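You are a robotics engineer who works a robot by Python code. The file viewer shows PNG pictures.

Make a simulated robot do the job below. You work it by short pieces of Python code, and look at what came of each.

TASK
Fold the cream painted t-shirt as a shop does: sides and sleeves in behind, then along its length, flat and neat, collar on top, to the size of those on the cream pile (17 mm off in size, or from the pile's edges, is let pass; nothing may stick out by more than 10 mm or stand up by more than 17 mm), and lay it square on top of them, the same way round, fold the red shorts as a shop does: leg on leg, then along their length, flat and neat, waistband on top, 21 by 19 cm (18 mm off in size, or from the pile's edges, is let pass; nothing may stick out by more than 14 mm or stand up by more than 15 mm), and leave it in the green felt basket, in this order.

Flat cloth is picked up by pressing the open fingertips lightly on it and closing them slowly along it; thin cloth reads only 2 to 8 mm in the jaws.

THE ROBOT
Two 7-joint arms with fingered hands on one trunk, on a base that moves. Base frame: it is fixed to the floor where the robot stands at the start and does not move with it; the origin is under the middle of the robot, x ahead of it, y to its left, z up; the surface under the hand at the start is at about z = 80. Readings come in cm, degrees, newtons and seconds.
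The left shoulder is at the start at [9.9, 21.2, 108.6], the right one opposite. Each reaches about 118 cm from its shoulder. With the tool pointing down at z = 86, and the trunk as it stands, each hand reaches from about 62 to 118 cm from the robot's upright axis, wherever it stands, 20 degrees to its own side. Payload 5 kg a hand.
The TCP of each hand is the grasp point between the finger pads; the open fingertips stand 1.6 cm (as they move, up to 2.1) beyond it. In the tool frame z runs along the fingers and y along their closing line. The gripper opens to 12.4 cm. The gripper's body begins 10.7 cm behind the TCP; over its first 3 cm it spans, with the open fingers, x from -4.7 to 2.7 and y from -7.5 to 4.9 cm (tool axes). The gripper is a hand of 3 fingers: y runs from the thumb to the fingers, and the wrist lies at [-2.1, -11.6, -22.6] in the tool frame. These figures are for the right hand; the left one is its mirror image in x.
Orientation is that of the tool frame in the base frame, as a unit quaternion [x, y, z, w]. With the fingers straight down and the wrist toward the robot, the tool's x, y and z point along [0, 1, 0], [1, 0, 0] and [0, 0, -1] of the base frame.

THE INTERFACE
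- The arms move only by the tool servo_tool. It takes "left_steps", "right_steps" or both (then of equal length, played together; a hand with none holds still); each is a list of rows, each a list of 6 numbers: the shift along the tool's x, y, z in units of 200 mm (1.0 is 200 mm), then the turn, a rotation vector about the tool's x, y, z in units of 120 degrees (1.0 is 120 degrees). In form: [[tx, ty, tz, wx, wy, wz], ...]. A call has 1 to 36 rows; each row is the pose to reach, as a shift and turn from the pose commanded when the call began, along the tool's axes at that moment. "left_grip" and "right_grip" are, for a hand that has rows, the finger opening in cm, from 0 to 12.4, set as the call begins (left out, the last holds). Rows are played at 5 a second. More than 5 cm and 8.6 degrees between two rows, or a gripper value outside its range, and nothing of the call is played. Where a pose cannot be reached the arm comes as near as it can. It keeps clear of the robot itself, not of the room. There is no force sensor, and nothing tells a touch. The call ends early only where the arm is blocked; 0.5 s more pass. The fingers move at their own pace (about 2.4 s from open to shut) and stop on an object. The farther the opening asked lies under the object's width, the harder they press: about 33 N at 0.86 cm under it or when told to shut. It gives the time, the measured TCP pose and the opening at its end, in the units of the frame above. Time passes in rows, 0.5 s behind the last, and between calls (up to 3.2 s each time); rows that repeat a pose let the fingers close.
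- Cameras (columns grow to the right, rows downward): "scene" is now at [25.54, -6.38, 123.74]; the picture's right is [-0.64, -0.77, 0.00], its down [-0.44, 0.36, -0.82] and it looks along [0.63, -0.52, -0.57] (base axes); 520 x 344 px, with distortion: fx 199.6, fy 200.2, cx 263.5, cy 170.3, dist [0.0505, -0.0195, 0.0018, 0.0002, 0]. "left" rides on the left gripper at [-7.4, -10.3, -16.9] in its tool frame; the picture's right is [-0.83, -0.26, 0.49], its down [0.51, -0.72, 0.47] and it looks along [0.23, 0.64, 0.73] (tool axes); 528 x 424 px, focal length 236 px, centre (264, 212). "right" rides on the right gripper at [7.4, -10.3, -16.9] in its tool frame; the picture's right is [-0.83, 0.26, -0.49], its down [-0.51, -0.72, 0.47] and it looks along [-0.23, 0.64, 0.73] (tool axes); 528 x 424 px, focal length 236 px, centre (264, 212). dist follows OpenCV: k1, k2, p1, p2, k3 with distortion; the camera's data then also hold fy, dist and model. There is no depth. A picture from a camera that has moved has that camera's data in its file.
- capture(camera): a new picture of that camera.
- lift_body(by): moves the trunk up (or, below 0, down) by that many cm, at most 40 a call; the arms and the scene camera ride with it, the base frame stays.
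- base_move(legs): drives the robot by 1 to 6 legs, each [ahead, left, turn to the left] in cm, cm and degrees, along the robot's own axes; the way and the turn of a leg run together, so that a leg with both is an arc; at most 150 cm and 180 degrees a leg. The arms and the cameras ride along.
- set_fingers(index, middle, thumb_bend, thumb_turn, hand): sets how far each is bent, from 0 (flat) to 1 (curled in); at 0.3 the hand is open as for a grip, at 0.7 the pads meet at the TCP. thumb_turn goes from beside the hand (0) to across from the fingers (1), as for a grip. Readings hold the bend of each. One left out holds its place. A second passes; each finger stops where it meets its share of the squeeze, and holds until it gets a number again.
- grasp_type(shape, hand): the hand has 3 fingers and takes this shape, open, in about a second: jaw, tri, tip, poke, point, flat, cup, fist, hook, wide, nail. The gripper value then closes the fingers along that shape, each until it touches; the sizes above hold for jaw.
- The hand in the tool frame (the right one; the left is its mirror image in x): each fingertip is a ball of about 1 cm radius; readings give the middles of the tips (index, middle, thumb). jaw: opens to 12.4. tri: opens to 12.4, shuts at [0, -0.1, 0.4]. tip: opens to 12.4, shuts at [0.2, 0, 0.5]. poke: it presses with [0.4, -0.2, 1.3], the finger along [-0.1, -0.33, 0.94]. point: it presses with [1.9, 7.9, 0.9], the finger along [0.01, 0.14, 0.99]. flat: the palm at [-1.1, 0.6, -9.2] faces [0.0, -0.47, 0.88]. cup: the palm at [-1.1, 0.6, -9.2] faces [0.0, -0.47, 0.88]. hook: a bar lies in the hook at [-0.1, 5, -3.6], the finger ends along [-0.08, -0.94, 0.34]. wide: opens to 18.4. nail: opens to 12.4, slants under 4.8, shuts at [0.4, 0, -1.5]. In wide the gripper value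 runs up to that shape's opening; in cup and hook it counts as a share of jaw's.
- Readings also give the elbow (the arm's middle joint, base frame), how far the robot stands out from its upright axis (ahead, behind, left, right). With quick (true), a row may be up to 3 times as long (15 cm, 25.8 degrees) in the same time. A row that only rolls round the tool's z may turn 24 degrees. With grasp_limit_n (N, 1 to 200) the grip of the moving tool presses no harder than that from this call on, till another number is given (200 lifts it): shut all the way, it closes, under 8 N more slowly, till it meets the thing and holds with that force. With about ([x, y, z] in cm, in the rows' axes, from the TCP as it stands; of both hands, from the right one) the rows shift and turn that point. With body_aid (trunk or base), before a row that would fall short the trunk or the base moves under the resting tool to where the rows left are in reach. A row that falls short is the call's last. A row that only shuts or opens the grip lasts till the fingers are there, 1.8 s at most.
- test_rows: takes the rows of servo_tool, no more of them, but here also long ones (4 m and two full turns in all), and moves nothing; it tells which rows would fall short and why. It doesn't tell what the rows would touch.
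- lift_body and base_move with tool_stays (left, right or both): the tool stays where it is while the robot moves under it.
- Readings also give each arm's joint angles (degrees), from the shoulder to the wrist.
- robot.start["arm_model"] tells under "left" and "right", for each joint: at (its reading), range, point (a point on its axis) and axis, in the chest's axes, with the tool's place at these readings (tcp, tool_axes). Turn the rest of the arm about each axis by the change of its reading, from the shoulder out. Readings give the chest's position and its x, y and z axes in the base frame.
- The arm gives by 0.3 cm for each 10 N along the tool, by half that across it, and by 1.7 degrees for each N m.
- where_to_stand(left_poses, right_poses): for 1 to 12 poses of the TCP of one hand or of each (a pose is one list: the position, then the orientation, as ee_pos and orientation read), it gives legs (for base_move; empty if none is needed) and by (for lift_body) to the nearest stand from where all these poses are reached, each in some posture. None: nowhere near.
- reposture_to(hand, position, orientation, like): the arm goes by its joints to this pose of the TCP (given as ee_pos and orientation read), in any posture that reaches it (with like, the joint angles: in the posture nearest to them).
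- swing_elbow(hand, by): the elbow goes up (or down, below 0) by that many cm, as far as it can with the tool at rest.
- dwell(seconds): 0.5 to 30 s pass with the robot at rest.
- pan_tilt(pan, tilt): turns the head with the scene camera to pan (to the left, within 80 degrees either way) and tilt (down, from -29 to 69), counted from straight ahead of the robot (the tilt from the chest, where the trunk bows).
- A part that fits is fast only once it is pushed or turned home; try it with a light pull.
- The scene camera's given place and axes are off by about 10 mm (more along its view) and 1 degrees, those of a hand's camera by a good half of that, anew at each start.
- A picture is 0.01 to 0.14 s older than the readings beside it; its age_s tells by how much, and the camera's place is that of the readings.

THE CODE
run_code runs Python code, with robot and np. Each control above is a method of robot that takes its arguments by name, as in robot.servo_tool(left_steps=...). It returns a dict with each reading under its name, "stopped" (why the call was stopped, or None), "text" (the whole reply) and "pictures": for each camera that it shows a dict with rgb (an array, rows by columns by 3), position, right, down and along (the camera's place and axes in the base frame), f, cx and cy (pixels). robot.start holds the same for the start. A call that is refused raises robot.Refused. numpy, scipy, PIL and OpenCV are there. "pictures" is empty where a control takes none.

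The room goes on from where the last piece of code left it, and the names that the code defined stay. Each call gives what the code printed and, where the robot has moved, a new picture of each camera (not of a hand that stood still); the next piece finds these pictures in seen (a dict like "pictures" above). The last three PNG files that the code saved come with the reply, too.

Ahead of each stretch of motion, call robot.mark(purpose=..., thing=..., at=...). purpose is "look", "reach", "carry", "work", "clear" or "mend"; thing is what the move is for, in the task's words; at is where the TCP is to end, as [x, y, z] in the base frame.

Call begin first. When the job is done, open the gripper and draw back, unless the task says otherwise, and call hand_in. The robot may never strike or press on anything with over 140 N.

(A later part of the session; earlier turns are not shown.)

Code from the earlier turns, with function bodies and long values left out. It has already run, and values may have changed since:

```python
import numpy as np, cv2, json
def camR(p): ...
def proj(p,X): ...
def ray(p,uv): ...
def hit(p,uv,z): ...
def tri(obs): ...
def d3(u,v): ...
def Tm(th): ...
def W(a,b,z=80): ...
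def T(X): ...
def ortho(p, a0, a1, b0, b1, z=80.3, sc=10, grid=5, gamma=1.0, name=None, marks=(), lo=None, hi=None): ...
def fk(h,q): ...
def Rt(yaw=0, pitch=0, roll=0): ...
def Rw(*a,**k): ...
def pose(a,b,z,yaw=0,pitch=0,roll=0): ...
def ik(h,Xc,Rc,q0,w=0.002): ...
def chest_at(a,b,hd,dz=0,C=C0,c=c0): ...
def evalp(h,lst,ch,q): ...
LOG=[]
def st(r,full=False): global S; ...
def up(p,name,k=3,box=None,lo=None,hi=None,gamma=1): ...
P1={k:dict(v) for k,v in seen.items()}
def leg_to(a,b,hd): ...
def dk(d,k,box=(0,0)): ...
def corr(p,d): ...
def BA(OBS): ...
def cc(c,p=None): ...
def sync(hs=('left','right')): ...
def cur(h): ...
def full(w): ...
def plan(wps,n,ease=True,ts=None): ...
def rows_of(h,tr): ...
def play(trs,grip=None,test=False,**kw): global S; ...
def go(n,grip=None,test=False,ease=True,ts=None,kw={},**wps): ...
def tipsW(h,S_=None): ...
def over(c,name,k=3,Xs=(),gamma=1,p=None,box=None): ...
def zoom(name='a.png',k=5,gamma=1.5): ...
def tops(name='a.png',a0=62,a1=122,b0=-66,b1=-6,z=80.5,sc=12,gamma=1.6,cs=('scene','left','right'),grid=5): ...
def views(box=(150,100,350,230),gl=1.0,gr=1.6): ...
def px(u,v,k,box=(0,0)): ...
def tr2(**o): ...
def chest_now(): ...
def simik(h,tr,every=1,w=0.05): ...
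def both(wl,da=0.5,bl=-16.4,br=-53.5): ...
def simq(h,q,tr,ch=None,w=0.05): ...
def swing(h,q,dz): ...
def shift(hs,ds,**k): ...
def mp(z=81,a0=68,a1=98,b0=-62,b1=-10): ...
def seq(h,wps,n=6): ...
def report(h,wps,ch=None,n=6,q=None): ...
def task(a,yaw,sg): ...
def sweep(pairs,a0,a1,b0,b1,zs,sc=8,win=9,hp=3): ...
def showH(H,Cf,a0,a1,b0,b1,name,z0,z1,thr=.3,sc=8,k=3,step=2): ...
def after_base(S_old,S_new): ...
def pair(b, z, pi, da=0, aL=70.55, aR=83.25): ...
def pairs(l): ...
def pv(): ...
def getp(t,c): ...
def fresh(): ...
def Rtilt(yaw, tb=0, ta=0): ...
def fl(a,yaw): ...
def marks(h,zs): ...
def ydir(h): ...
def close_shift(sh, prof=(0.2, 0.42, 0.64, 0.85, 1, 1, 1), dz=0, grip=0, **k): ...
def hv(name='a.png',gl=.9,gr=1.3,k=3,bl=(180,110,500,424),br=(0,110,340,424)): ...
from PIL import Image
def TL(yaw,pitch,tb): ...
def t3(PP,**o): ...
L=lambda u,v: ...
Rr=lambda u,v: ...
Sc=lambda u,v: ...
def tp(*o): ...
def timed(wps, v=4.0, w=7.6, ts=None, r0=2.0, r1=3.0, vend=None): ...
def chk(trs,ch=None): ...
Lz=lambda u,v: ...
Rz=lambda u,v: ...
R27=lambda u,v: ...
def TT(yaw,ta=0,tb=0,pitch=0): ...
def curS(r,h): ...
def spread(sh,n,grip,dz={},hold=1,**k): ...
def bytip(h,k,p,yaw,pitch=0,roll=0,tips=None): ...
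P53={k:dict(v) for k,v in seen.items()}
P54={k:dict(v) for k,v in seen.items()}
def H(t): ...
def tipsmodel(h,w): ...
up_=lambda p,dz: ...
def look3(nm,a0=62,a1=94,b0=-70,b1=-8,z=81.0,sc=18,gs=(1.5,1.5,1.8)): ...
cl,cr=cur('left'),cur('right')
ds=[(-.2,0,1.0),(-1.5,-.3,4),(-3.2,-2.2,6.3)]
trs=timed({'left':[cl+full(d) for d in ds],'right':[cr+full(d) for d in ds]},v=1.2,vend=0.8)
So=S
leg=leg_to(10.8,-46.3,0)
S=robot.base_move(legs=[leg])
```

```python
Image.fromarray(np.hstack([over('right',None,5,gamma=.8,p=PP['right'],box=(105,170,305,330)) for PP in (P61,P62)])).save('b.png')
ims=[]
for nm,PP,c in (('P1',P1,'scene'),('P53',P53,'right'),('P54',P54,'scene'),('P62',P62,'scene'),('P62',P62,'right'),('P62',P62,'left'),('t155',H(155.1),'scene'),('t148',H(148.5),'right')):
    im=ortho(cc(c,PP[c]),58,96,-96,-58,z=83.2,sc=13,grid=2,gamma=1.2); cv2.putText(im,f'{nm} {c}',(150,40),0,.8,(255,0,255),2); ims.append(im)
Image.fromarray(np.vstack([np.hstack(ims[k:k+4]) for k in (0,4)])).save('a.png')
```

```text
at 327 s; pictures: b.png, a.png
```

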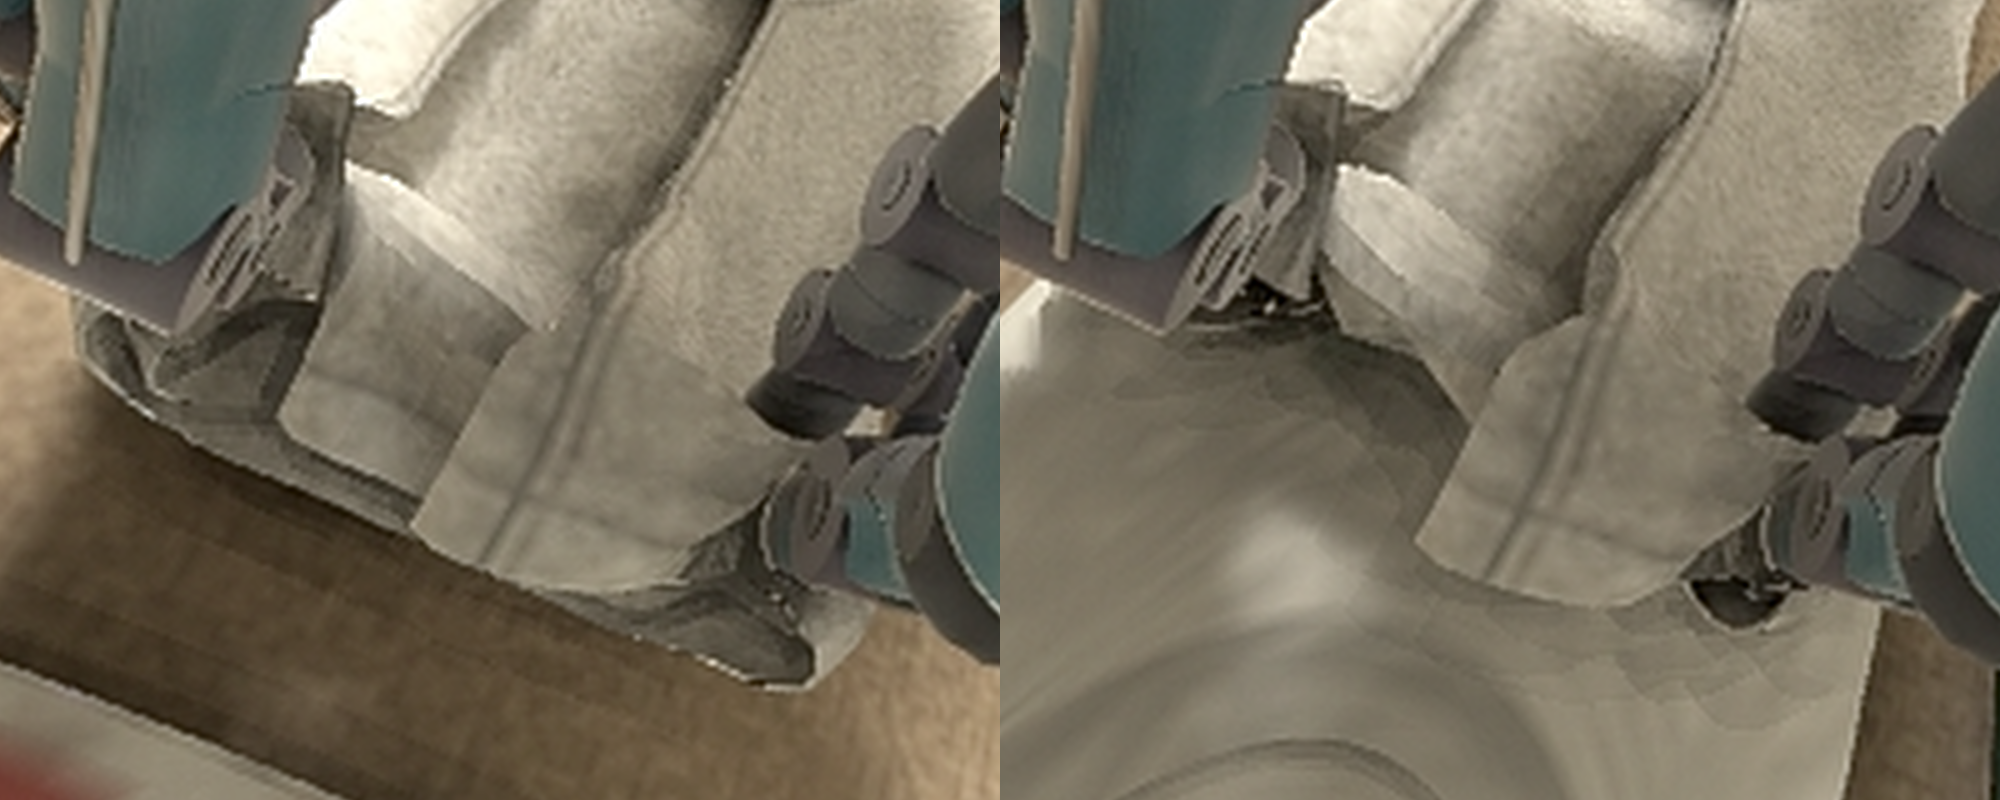

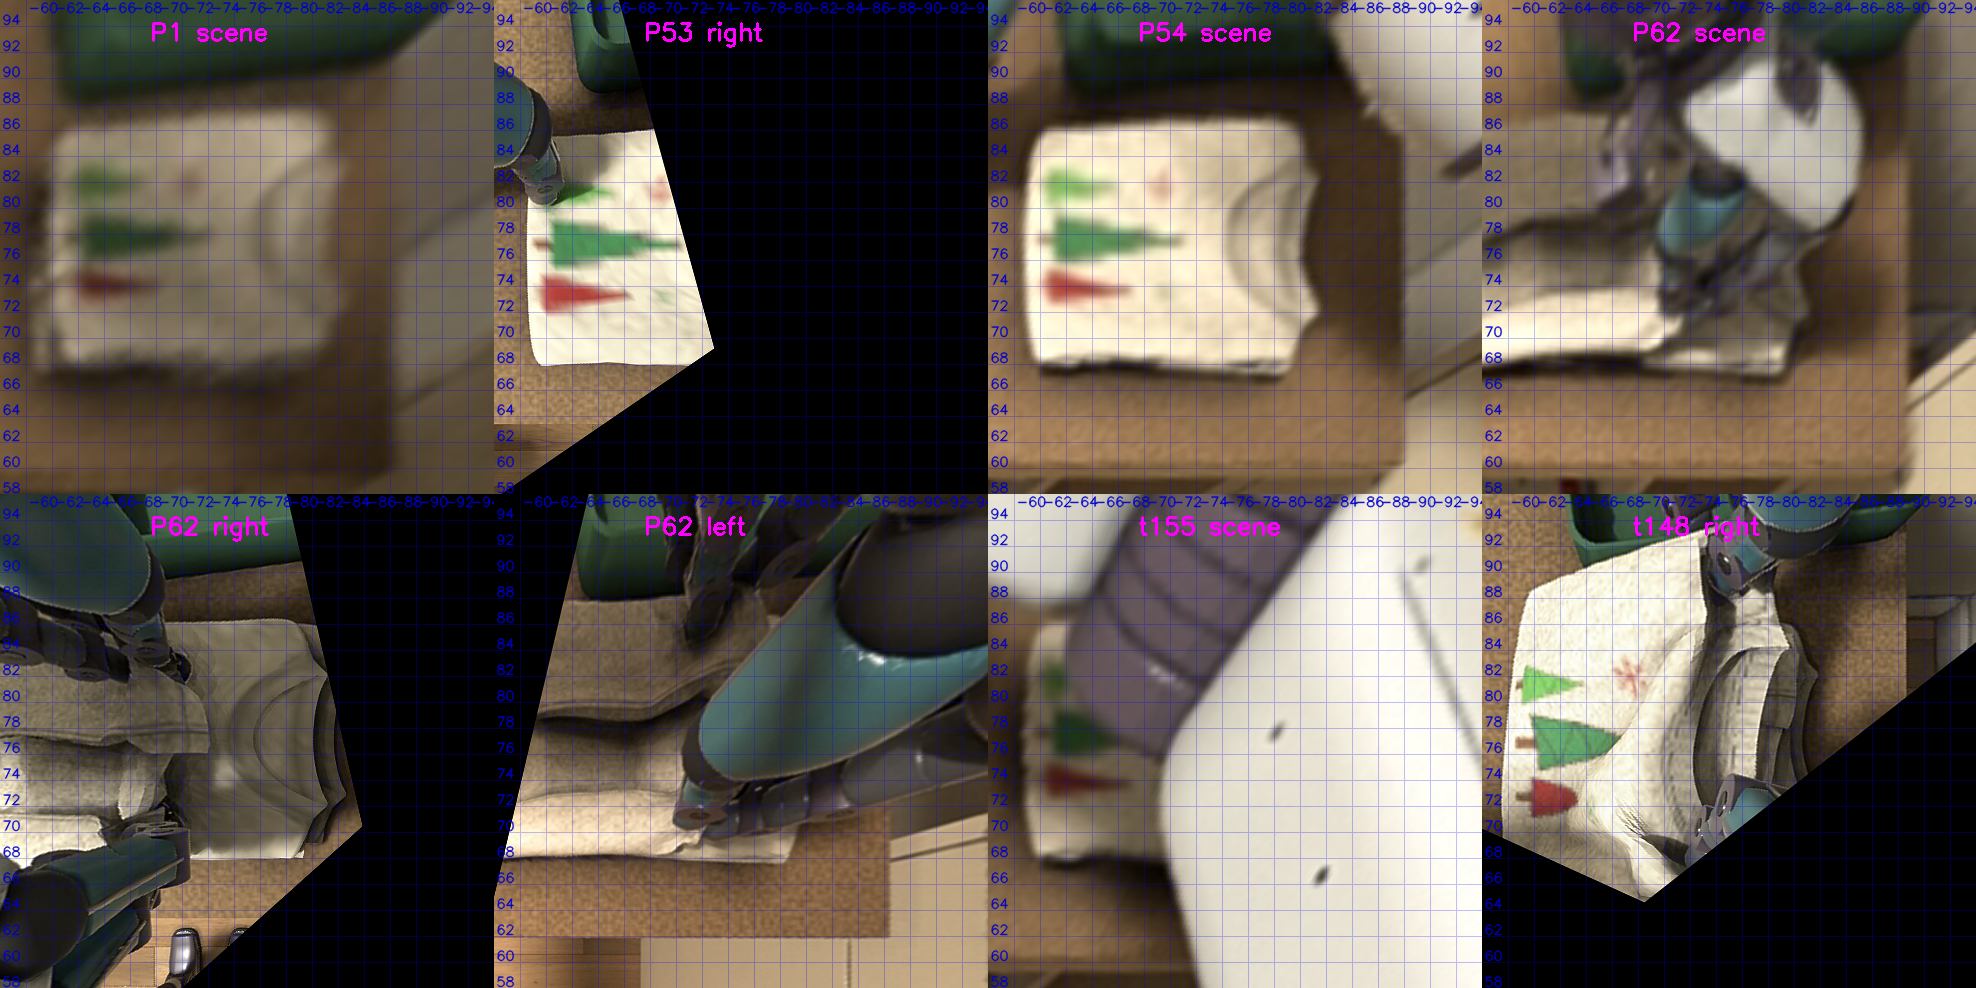

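```python
trs=timed({'left':[(69.5,-71.2,90.3,-90,12,0),(70.5,-71.3,91,-90,28,0)],'right':[(82.2,-71.3,90.3,90,-11,0),(83.1,-71.4,91,90,-27,0)]},v=1.2,w=5,ts=[.45,1])
chk(trs)
robot.mark(purpose='carry',thing='cream painted t-shirt',at=[float(x) for x in W(70.6,-74.1,85.2)])
play(trs)
look3('P63',62,94,-88,-26,z=83.5)
Image.fromarray(np.hstack([over('left',None,4,gamma=1,box=(150,170,380,424)),over('right',None,4,gamma=.8,box=(70,170,330,424))])).save('b.png')
```

```text
left 9 rows; maxstep 6.0 |q6|min 20.0 err 0.2 marg 36.0 end [ 93.  24. -94.  99. 106. -21. -39.] elb [ 59.  -9. 113.]
right 9 rows; maxstep 4.0 |q6|min 72.0 err 0.0 marg 30.0 end [ 90.  45. -71.  91.  81. -85. -47.] elb [ 51. -99. 116.]
t 329.5 stopped None wall 37s ["left joints allow a turn about the tool's z of", "right joints allow a turn about the tool's z of"]
  left [ 70.53 -71.37  91.07] err [ 0.03 -0.07  0.07] rot [ 0.1  0.  -0.1] w 0.01 tipz [90.94 90.89 90.29] tips [[-0.63, 0.67, 0.5], [1.47, 0.51, 0.47], [0.08, -0.96, 0.37]] elb [ 59.  -9. 113.] q [ 93.  24. -94.  99. 106. -21. -40.]
  right [ 82.89 -71.39  91.03] err [-0.21  0.01  0.03] rot [0.2 0.2 0.1] w 0.0 tipz [90.26 90.39 91.1 ] tips [[1.06, 0.62, 0.55], [-1.63, 0.44, 0.49], [-0.11, -0.92, 0.39]] elb [ 51. -99. 116.] q [ 89.  45. -71.  92.  81. -86. -47.]
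at 330 s; pictures: scene, right, left, a.png, b.png
```

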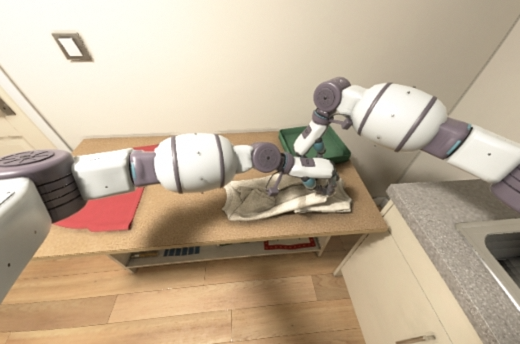

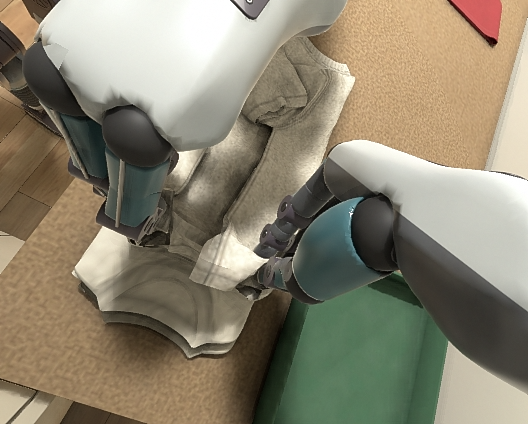

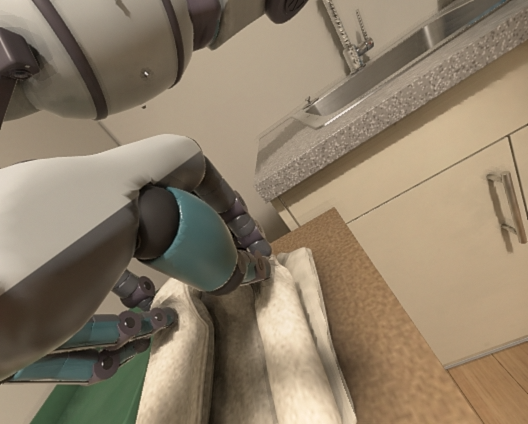

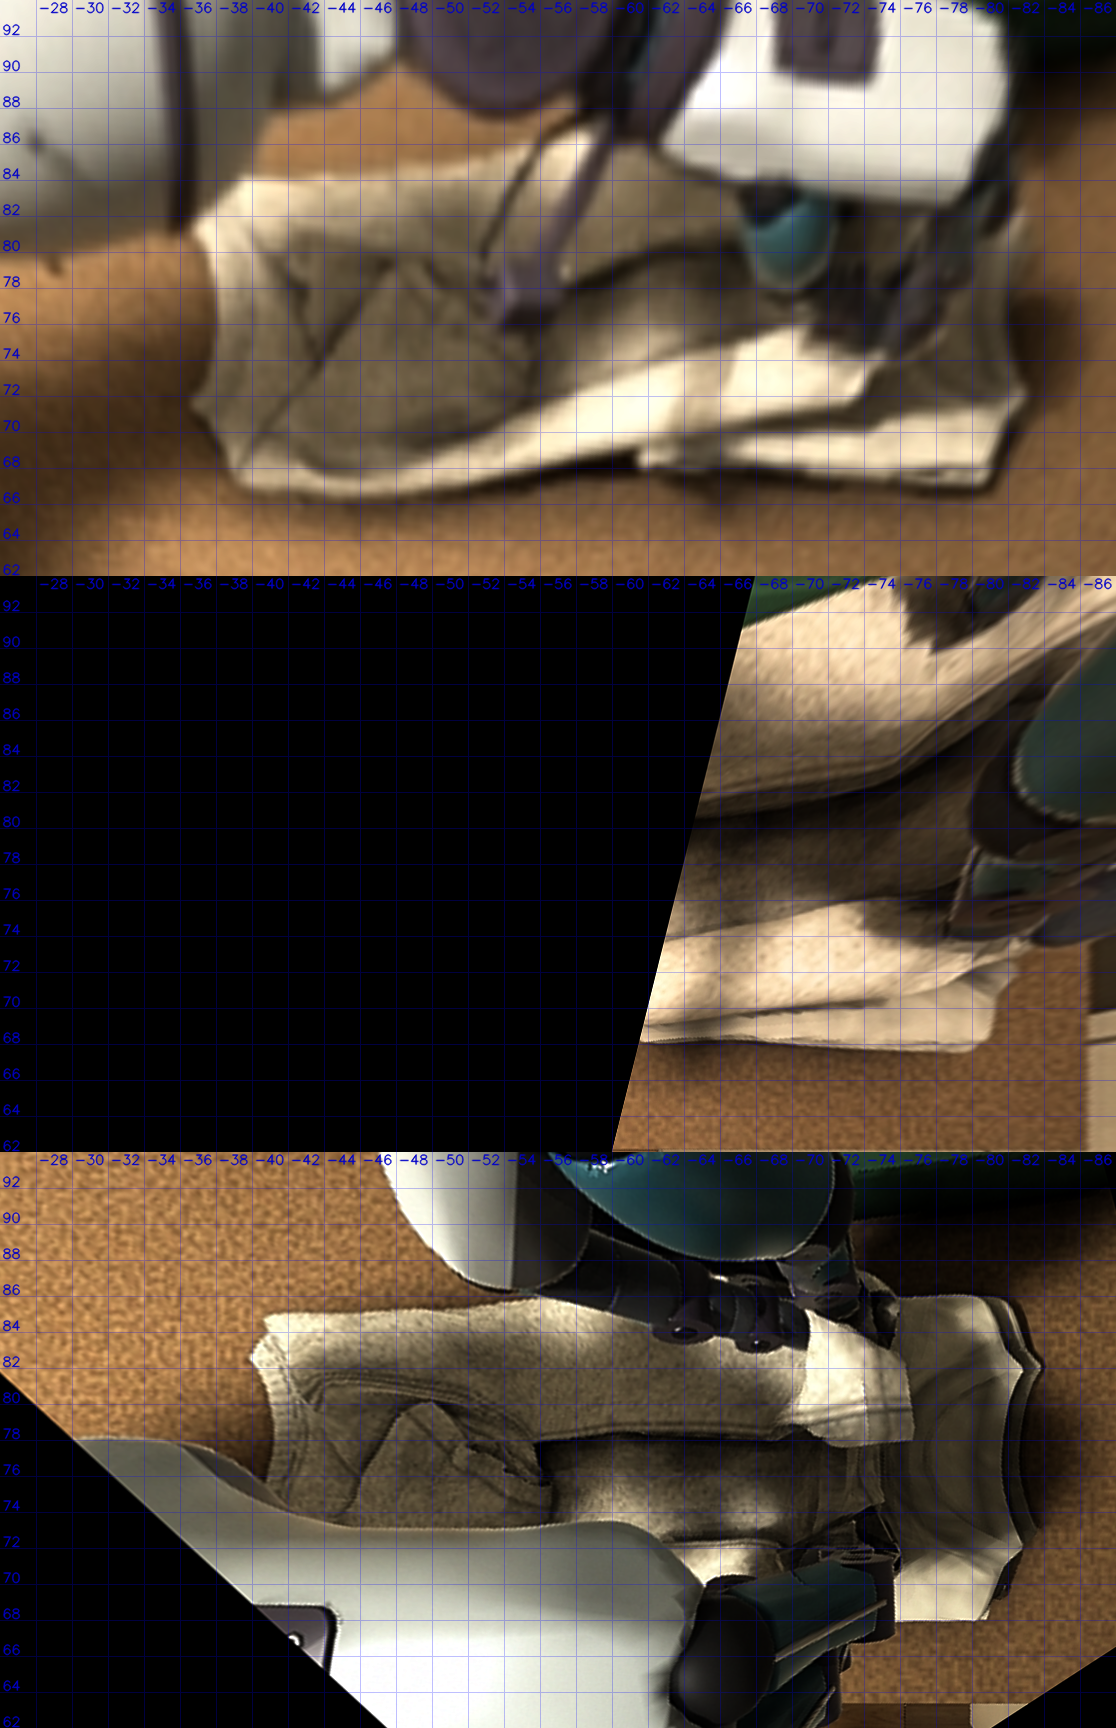

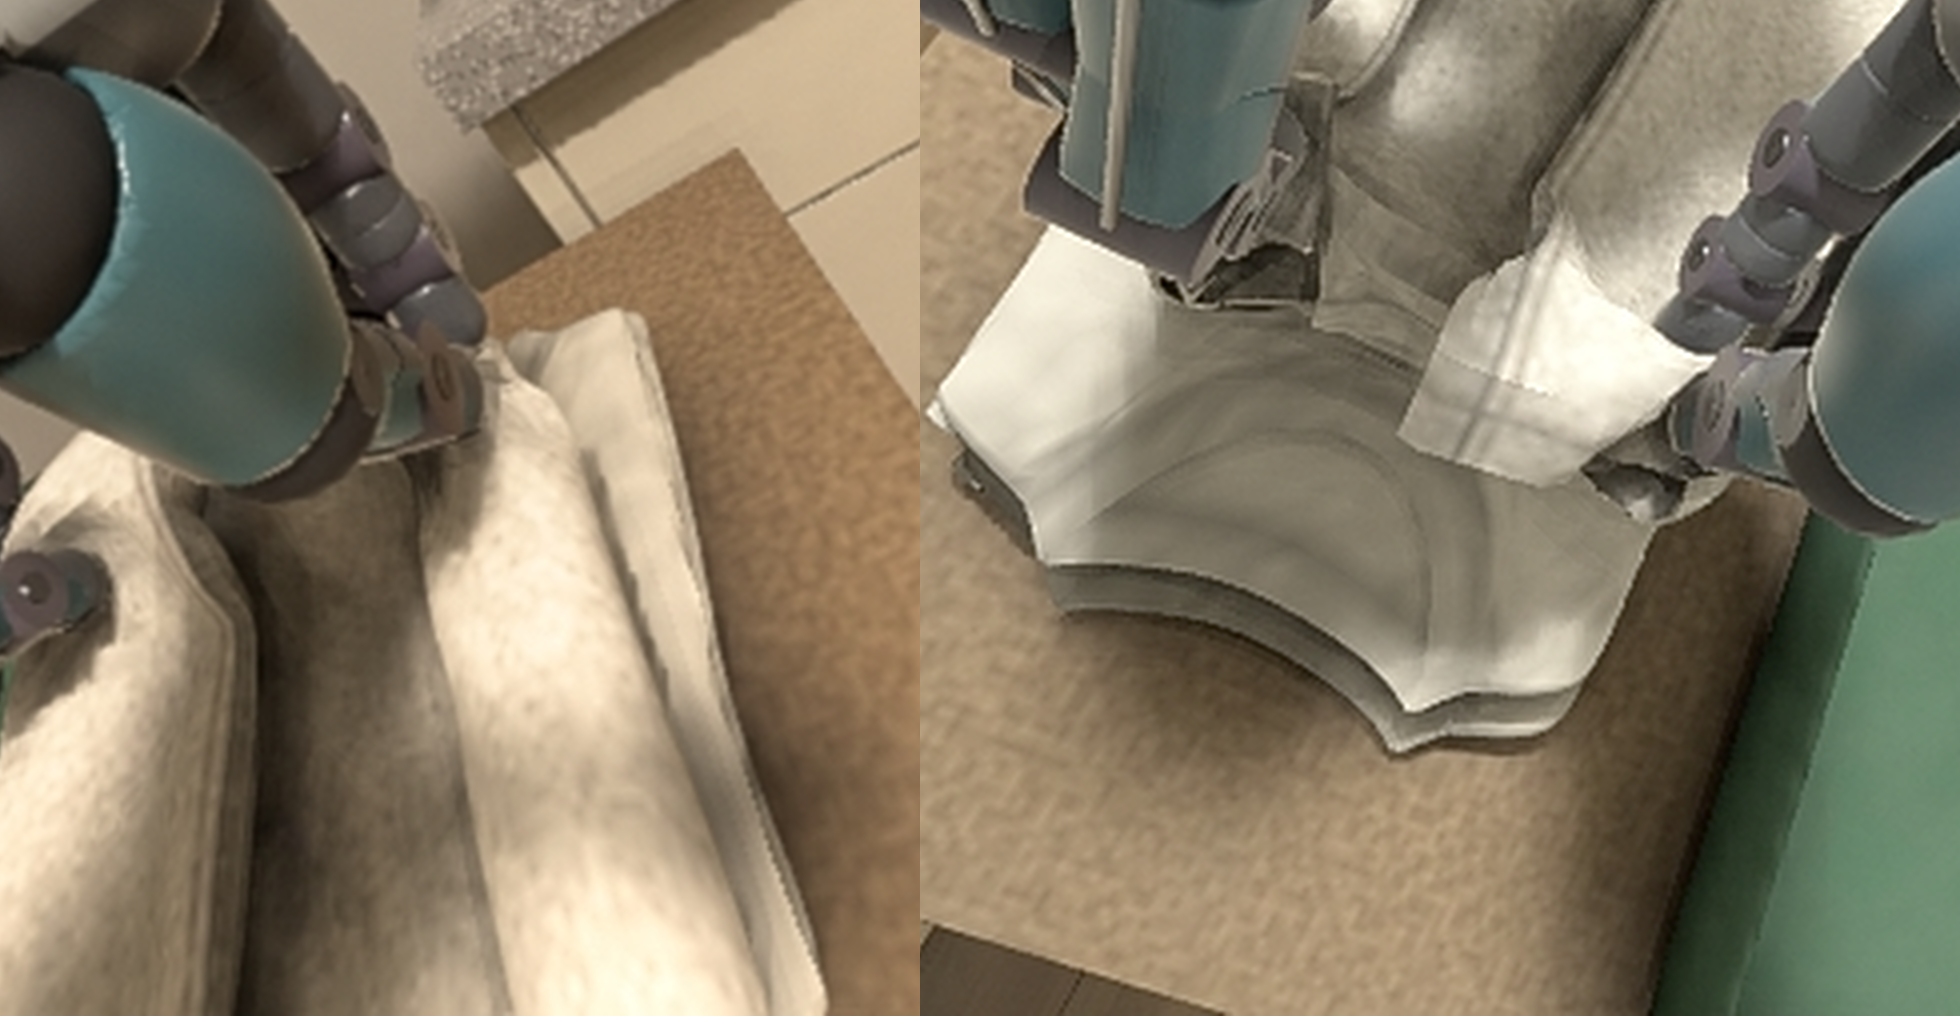

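```python
w=[(-73.2,88.8,29),(-74.2,87.1,29),(-74.2,86.2,22),(-74.1,85.7,12)]
trs=timed({'left':[(70.6,b,z,-90,t+1,0) for b,z,t in w],'right':[(83.2,b,z,90,-t+1,0) for b,z,t in w]},v=1.1,w=4,vend=0.5,ts=[.3,.55,.78,1])
chk(trs)
play(trs)
look3('P64',62,94,-88,-26,z=83.5)
Image.fromarray(np.hstack([over('left',None,4,gamma=1,box=(150,170,380,424)),over('right',None,4,gamma=.8,box=(70,170,330,424))])).save('b.png')
```

```text
left 12 rows; maxstep 6.0 |q6|min 20.0 err 0.2 marg 38.0 end [ 102.   15. -105.   93.   94.  -24.  -20.] elb [ 63. -17. 119.]
right 12 rows; maxstep 3.0 |q6|min 75.0 err 0.0 marg 29.0 end [ 81.  50. -65.  87.  93. -75. -61.] elb [  46. -102.  112.]
t 332.4 stopped None wall 43s ["left joints allow a turn about the tool's z of", "right joints allow a turn about the tool's z of"]
  left [ 70.61 -74.33  86.23] err [ 0.01 -0.23  0.53] rot [-0.6  0.5  0.3] w 0.01 tipz [85.9  85.91 85.66] tips [[-0.63, 0.67, 0.5], [1.47, 0.51, 0.47], [0.1, -0.93, 0.36]] elb [ 63. -17. 121.] q [ 104.   14. -108.   93.   97.  -21.  -21.]
  right [ 83.02 -74.07  86.28] err [-0.18  0.03  0.58] rot [ 0.2 -0.  -0.1] w 0.0 tipz [85.62 85.71 86.08] tips [[1.06, 0.62, 0.55], [-1.63, 0.44, 0.49], [-0.11, -0.92, 0.39]] elb [  47. -102.  113.] q [ 82.  50. -66.  86.  93. -75. -61.]
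at 332 s; pictures: scene, right, left, a.png, b.png
```

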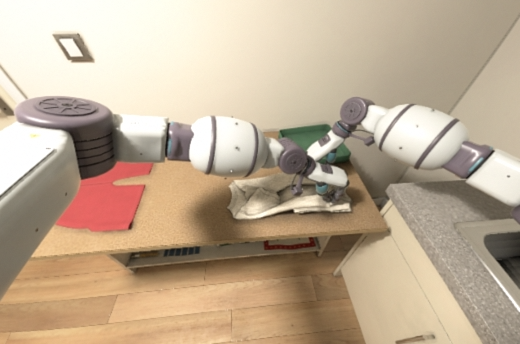

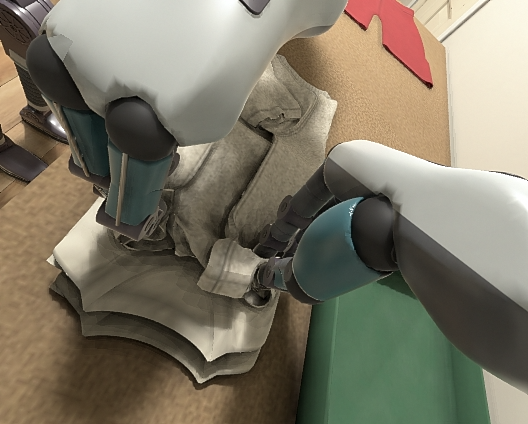

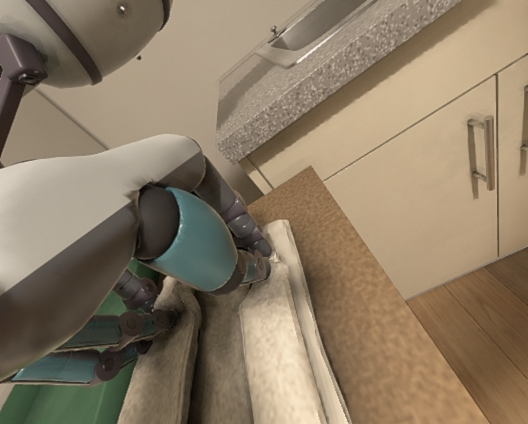

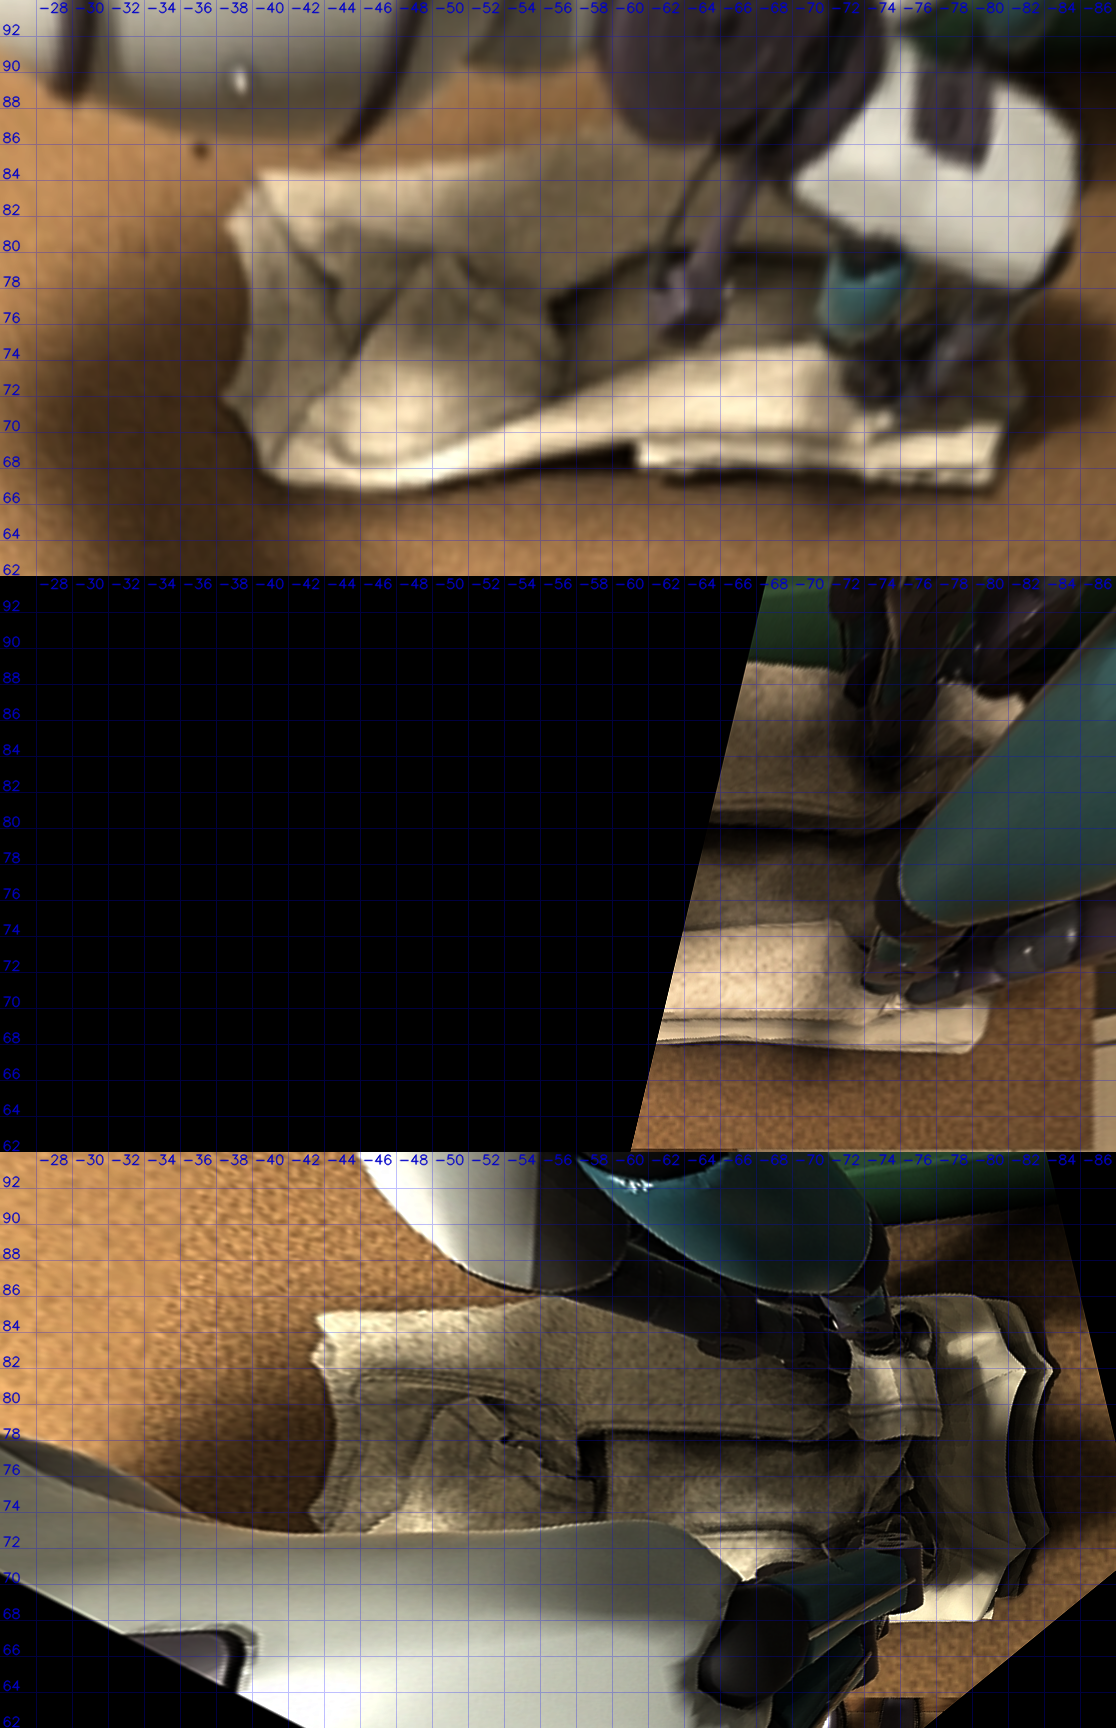

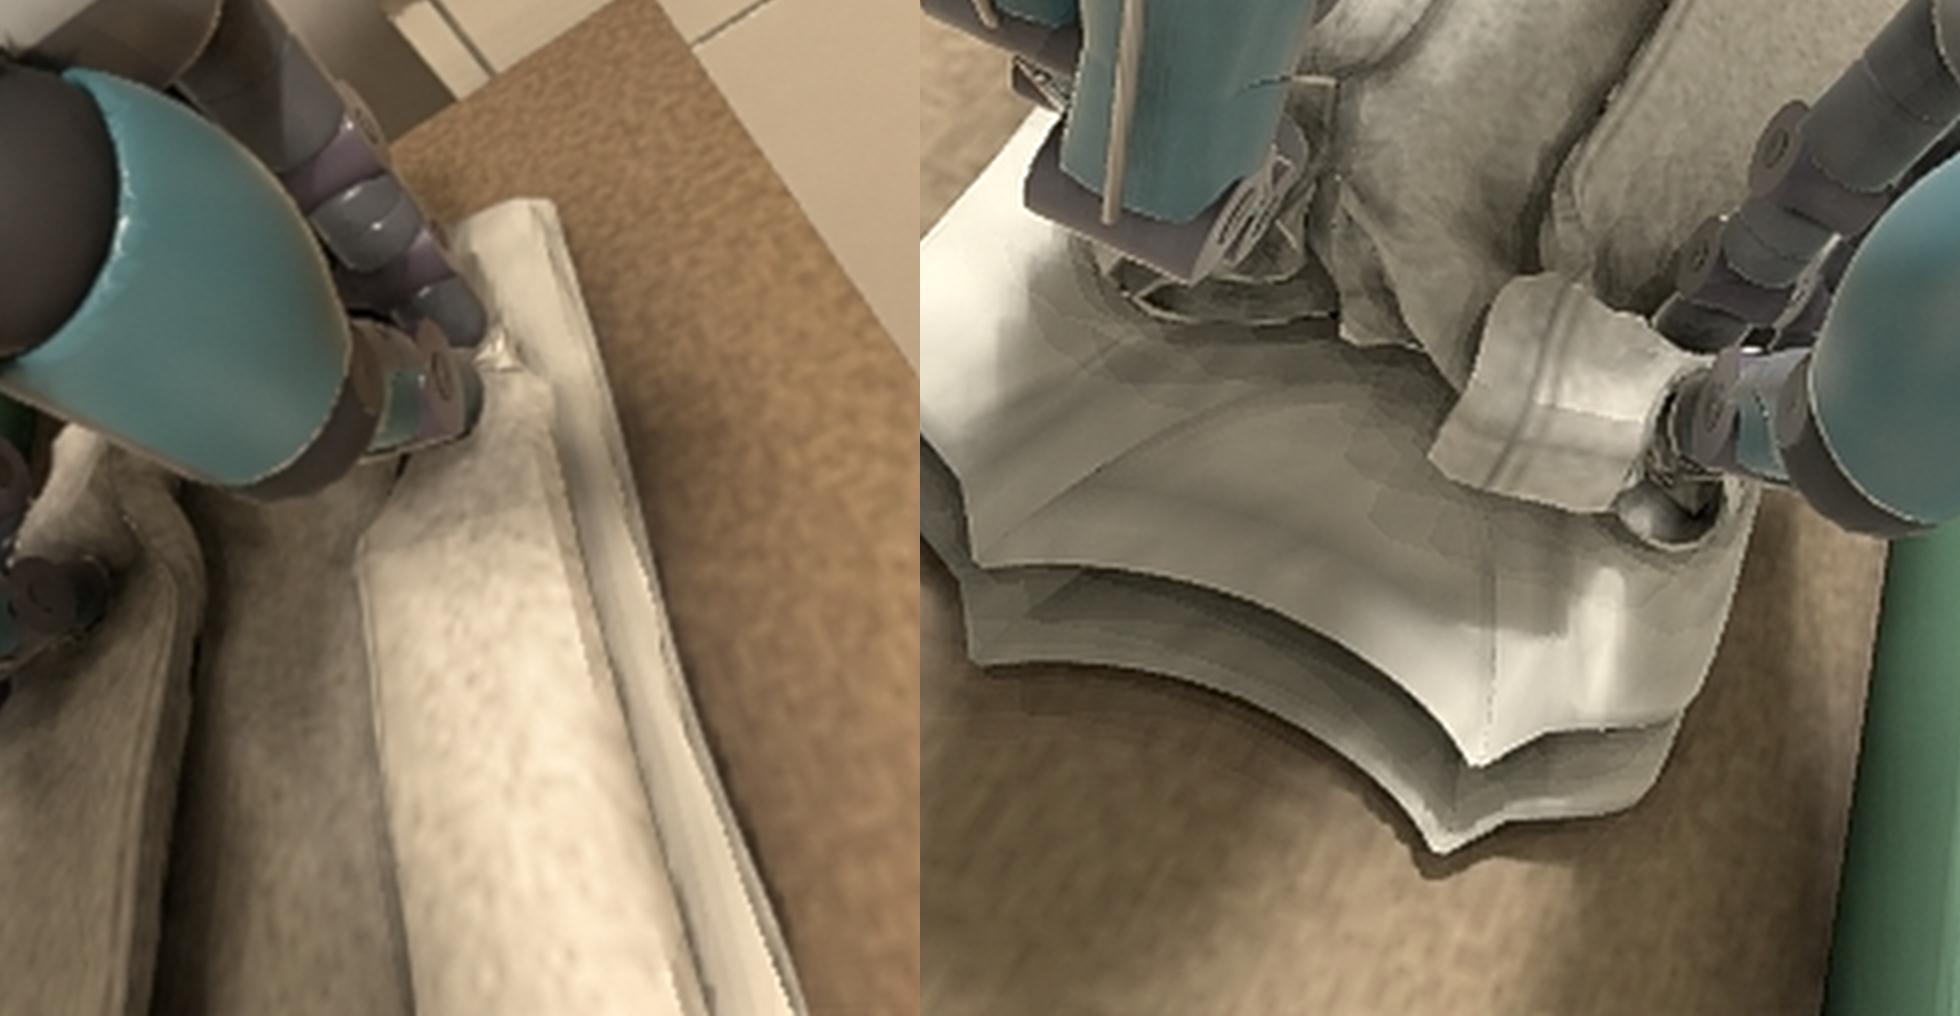

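```python
rl=[];rr=[]
for i in range(9):
    w=min(7.6,1.05*(i+1)); t=np.interp(w,[0,2,4.5,7.6],[12,7,2,0])
    rl.append(bytip('left','t',(70.7,-73.3,85.25),-90,t+1,tips=tipsmodel('left',w)))
    rr.append(bytip('right','f',(83.55,-73.35,85.25),90,-t+1,tips=tipsmodel('right',w)))
print(np.round(rl[0],1),np.round(rl[-1],1),np.round(rr[0],1),np.round(rr[-1],1))
trs={'left':np.array(rl[:8]),'right':np.array(rr[:8])}; chk(trs)
robot.mark(purpose='clear',thing='cream painted t-shirt',at=[float(x) for x in W(*rl[-1][:3])])
play(trs,grip=7.6)
look3('P65',62,94,-88,-26,z=83.8)
Image.fromarray(np.hstack([over('left',None,4,gamma=1,box=(150,170,380,424)),over('right',None,4,gamma=.8,box=(70,130,330,384))])).save('b.png')
```

```text
[ 70.7 -74.8  85.9 -90.   10.4   0. ] [ 70.7 -78.1  85.7 -90.    1.    0. ] [ 83.2 -74.8  85.9  90.   -8.4   0. ] [ 83.2 -78.2  85.6  90.    1.    0. ]
left 8 rows; maxstep 2.0 |q6|min 23.0 err 0.1 marg 26.0 end [ 109.    3. -111.   86.   96.  -31.  -12.] elb [ 65. -26. 124.]
right 8 rows; maxstep 3.0 |q6|min 73.0 err 0.0 marg 41.0 end [ 76.  53. -60.  80. 106. -74. -74.] elb [  43. -104.  112.]
t 334.4 stopped None wall 36s ["left joints allow a turn about the tool's z of", "right joints allow a turn about the tool's z of"]
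  left [ 70.63 -77.92  85.92] err [-0.07  0.22  0.24] rot [ 0.5 -0.   0.2] w 7.76 tipz [85.47 85.4  85.71] tips [[-0.77, 4.72, 0.49], [1.58, 4.78, 0.56], [-0.44, -5.1, 0.17]] elb [ 65. -26. 125.] q [ 110.    3. -112.   86.   96.  -31.  -12.]
  right [ 83.04 -77.85  85.99] err [-0.15  0.3   0.34] rot [-0.3 -0.1 -0.1] w 7.83 tipz [85.62 85.67 85.49] tips [[0.85, 4.82, 0.48], [-1.58, 4.7, 0.43], [-0.01, -4.95, 0.39]] elb [  44. -104.  111.] q [ 76.  53. -59.  81. 106. -74. -74.]
at 335 s; pictures: scene, right, left, a.png, b.png
```

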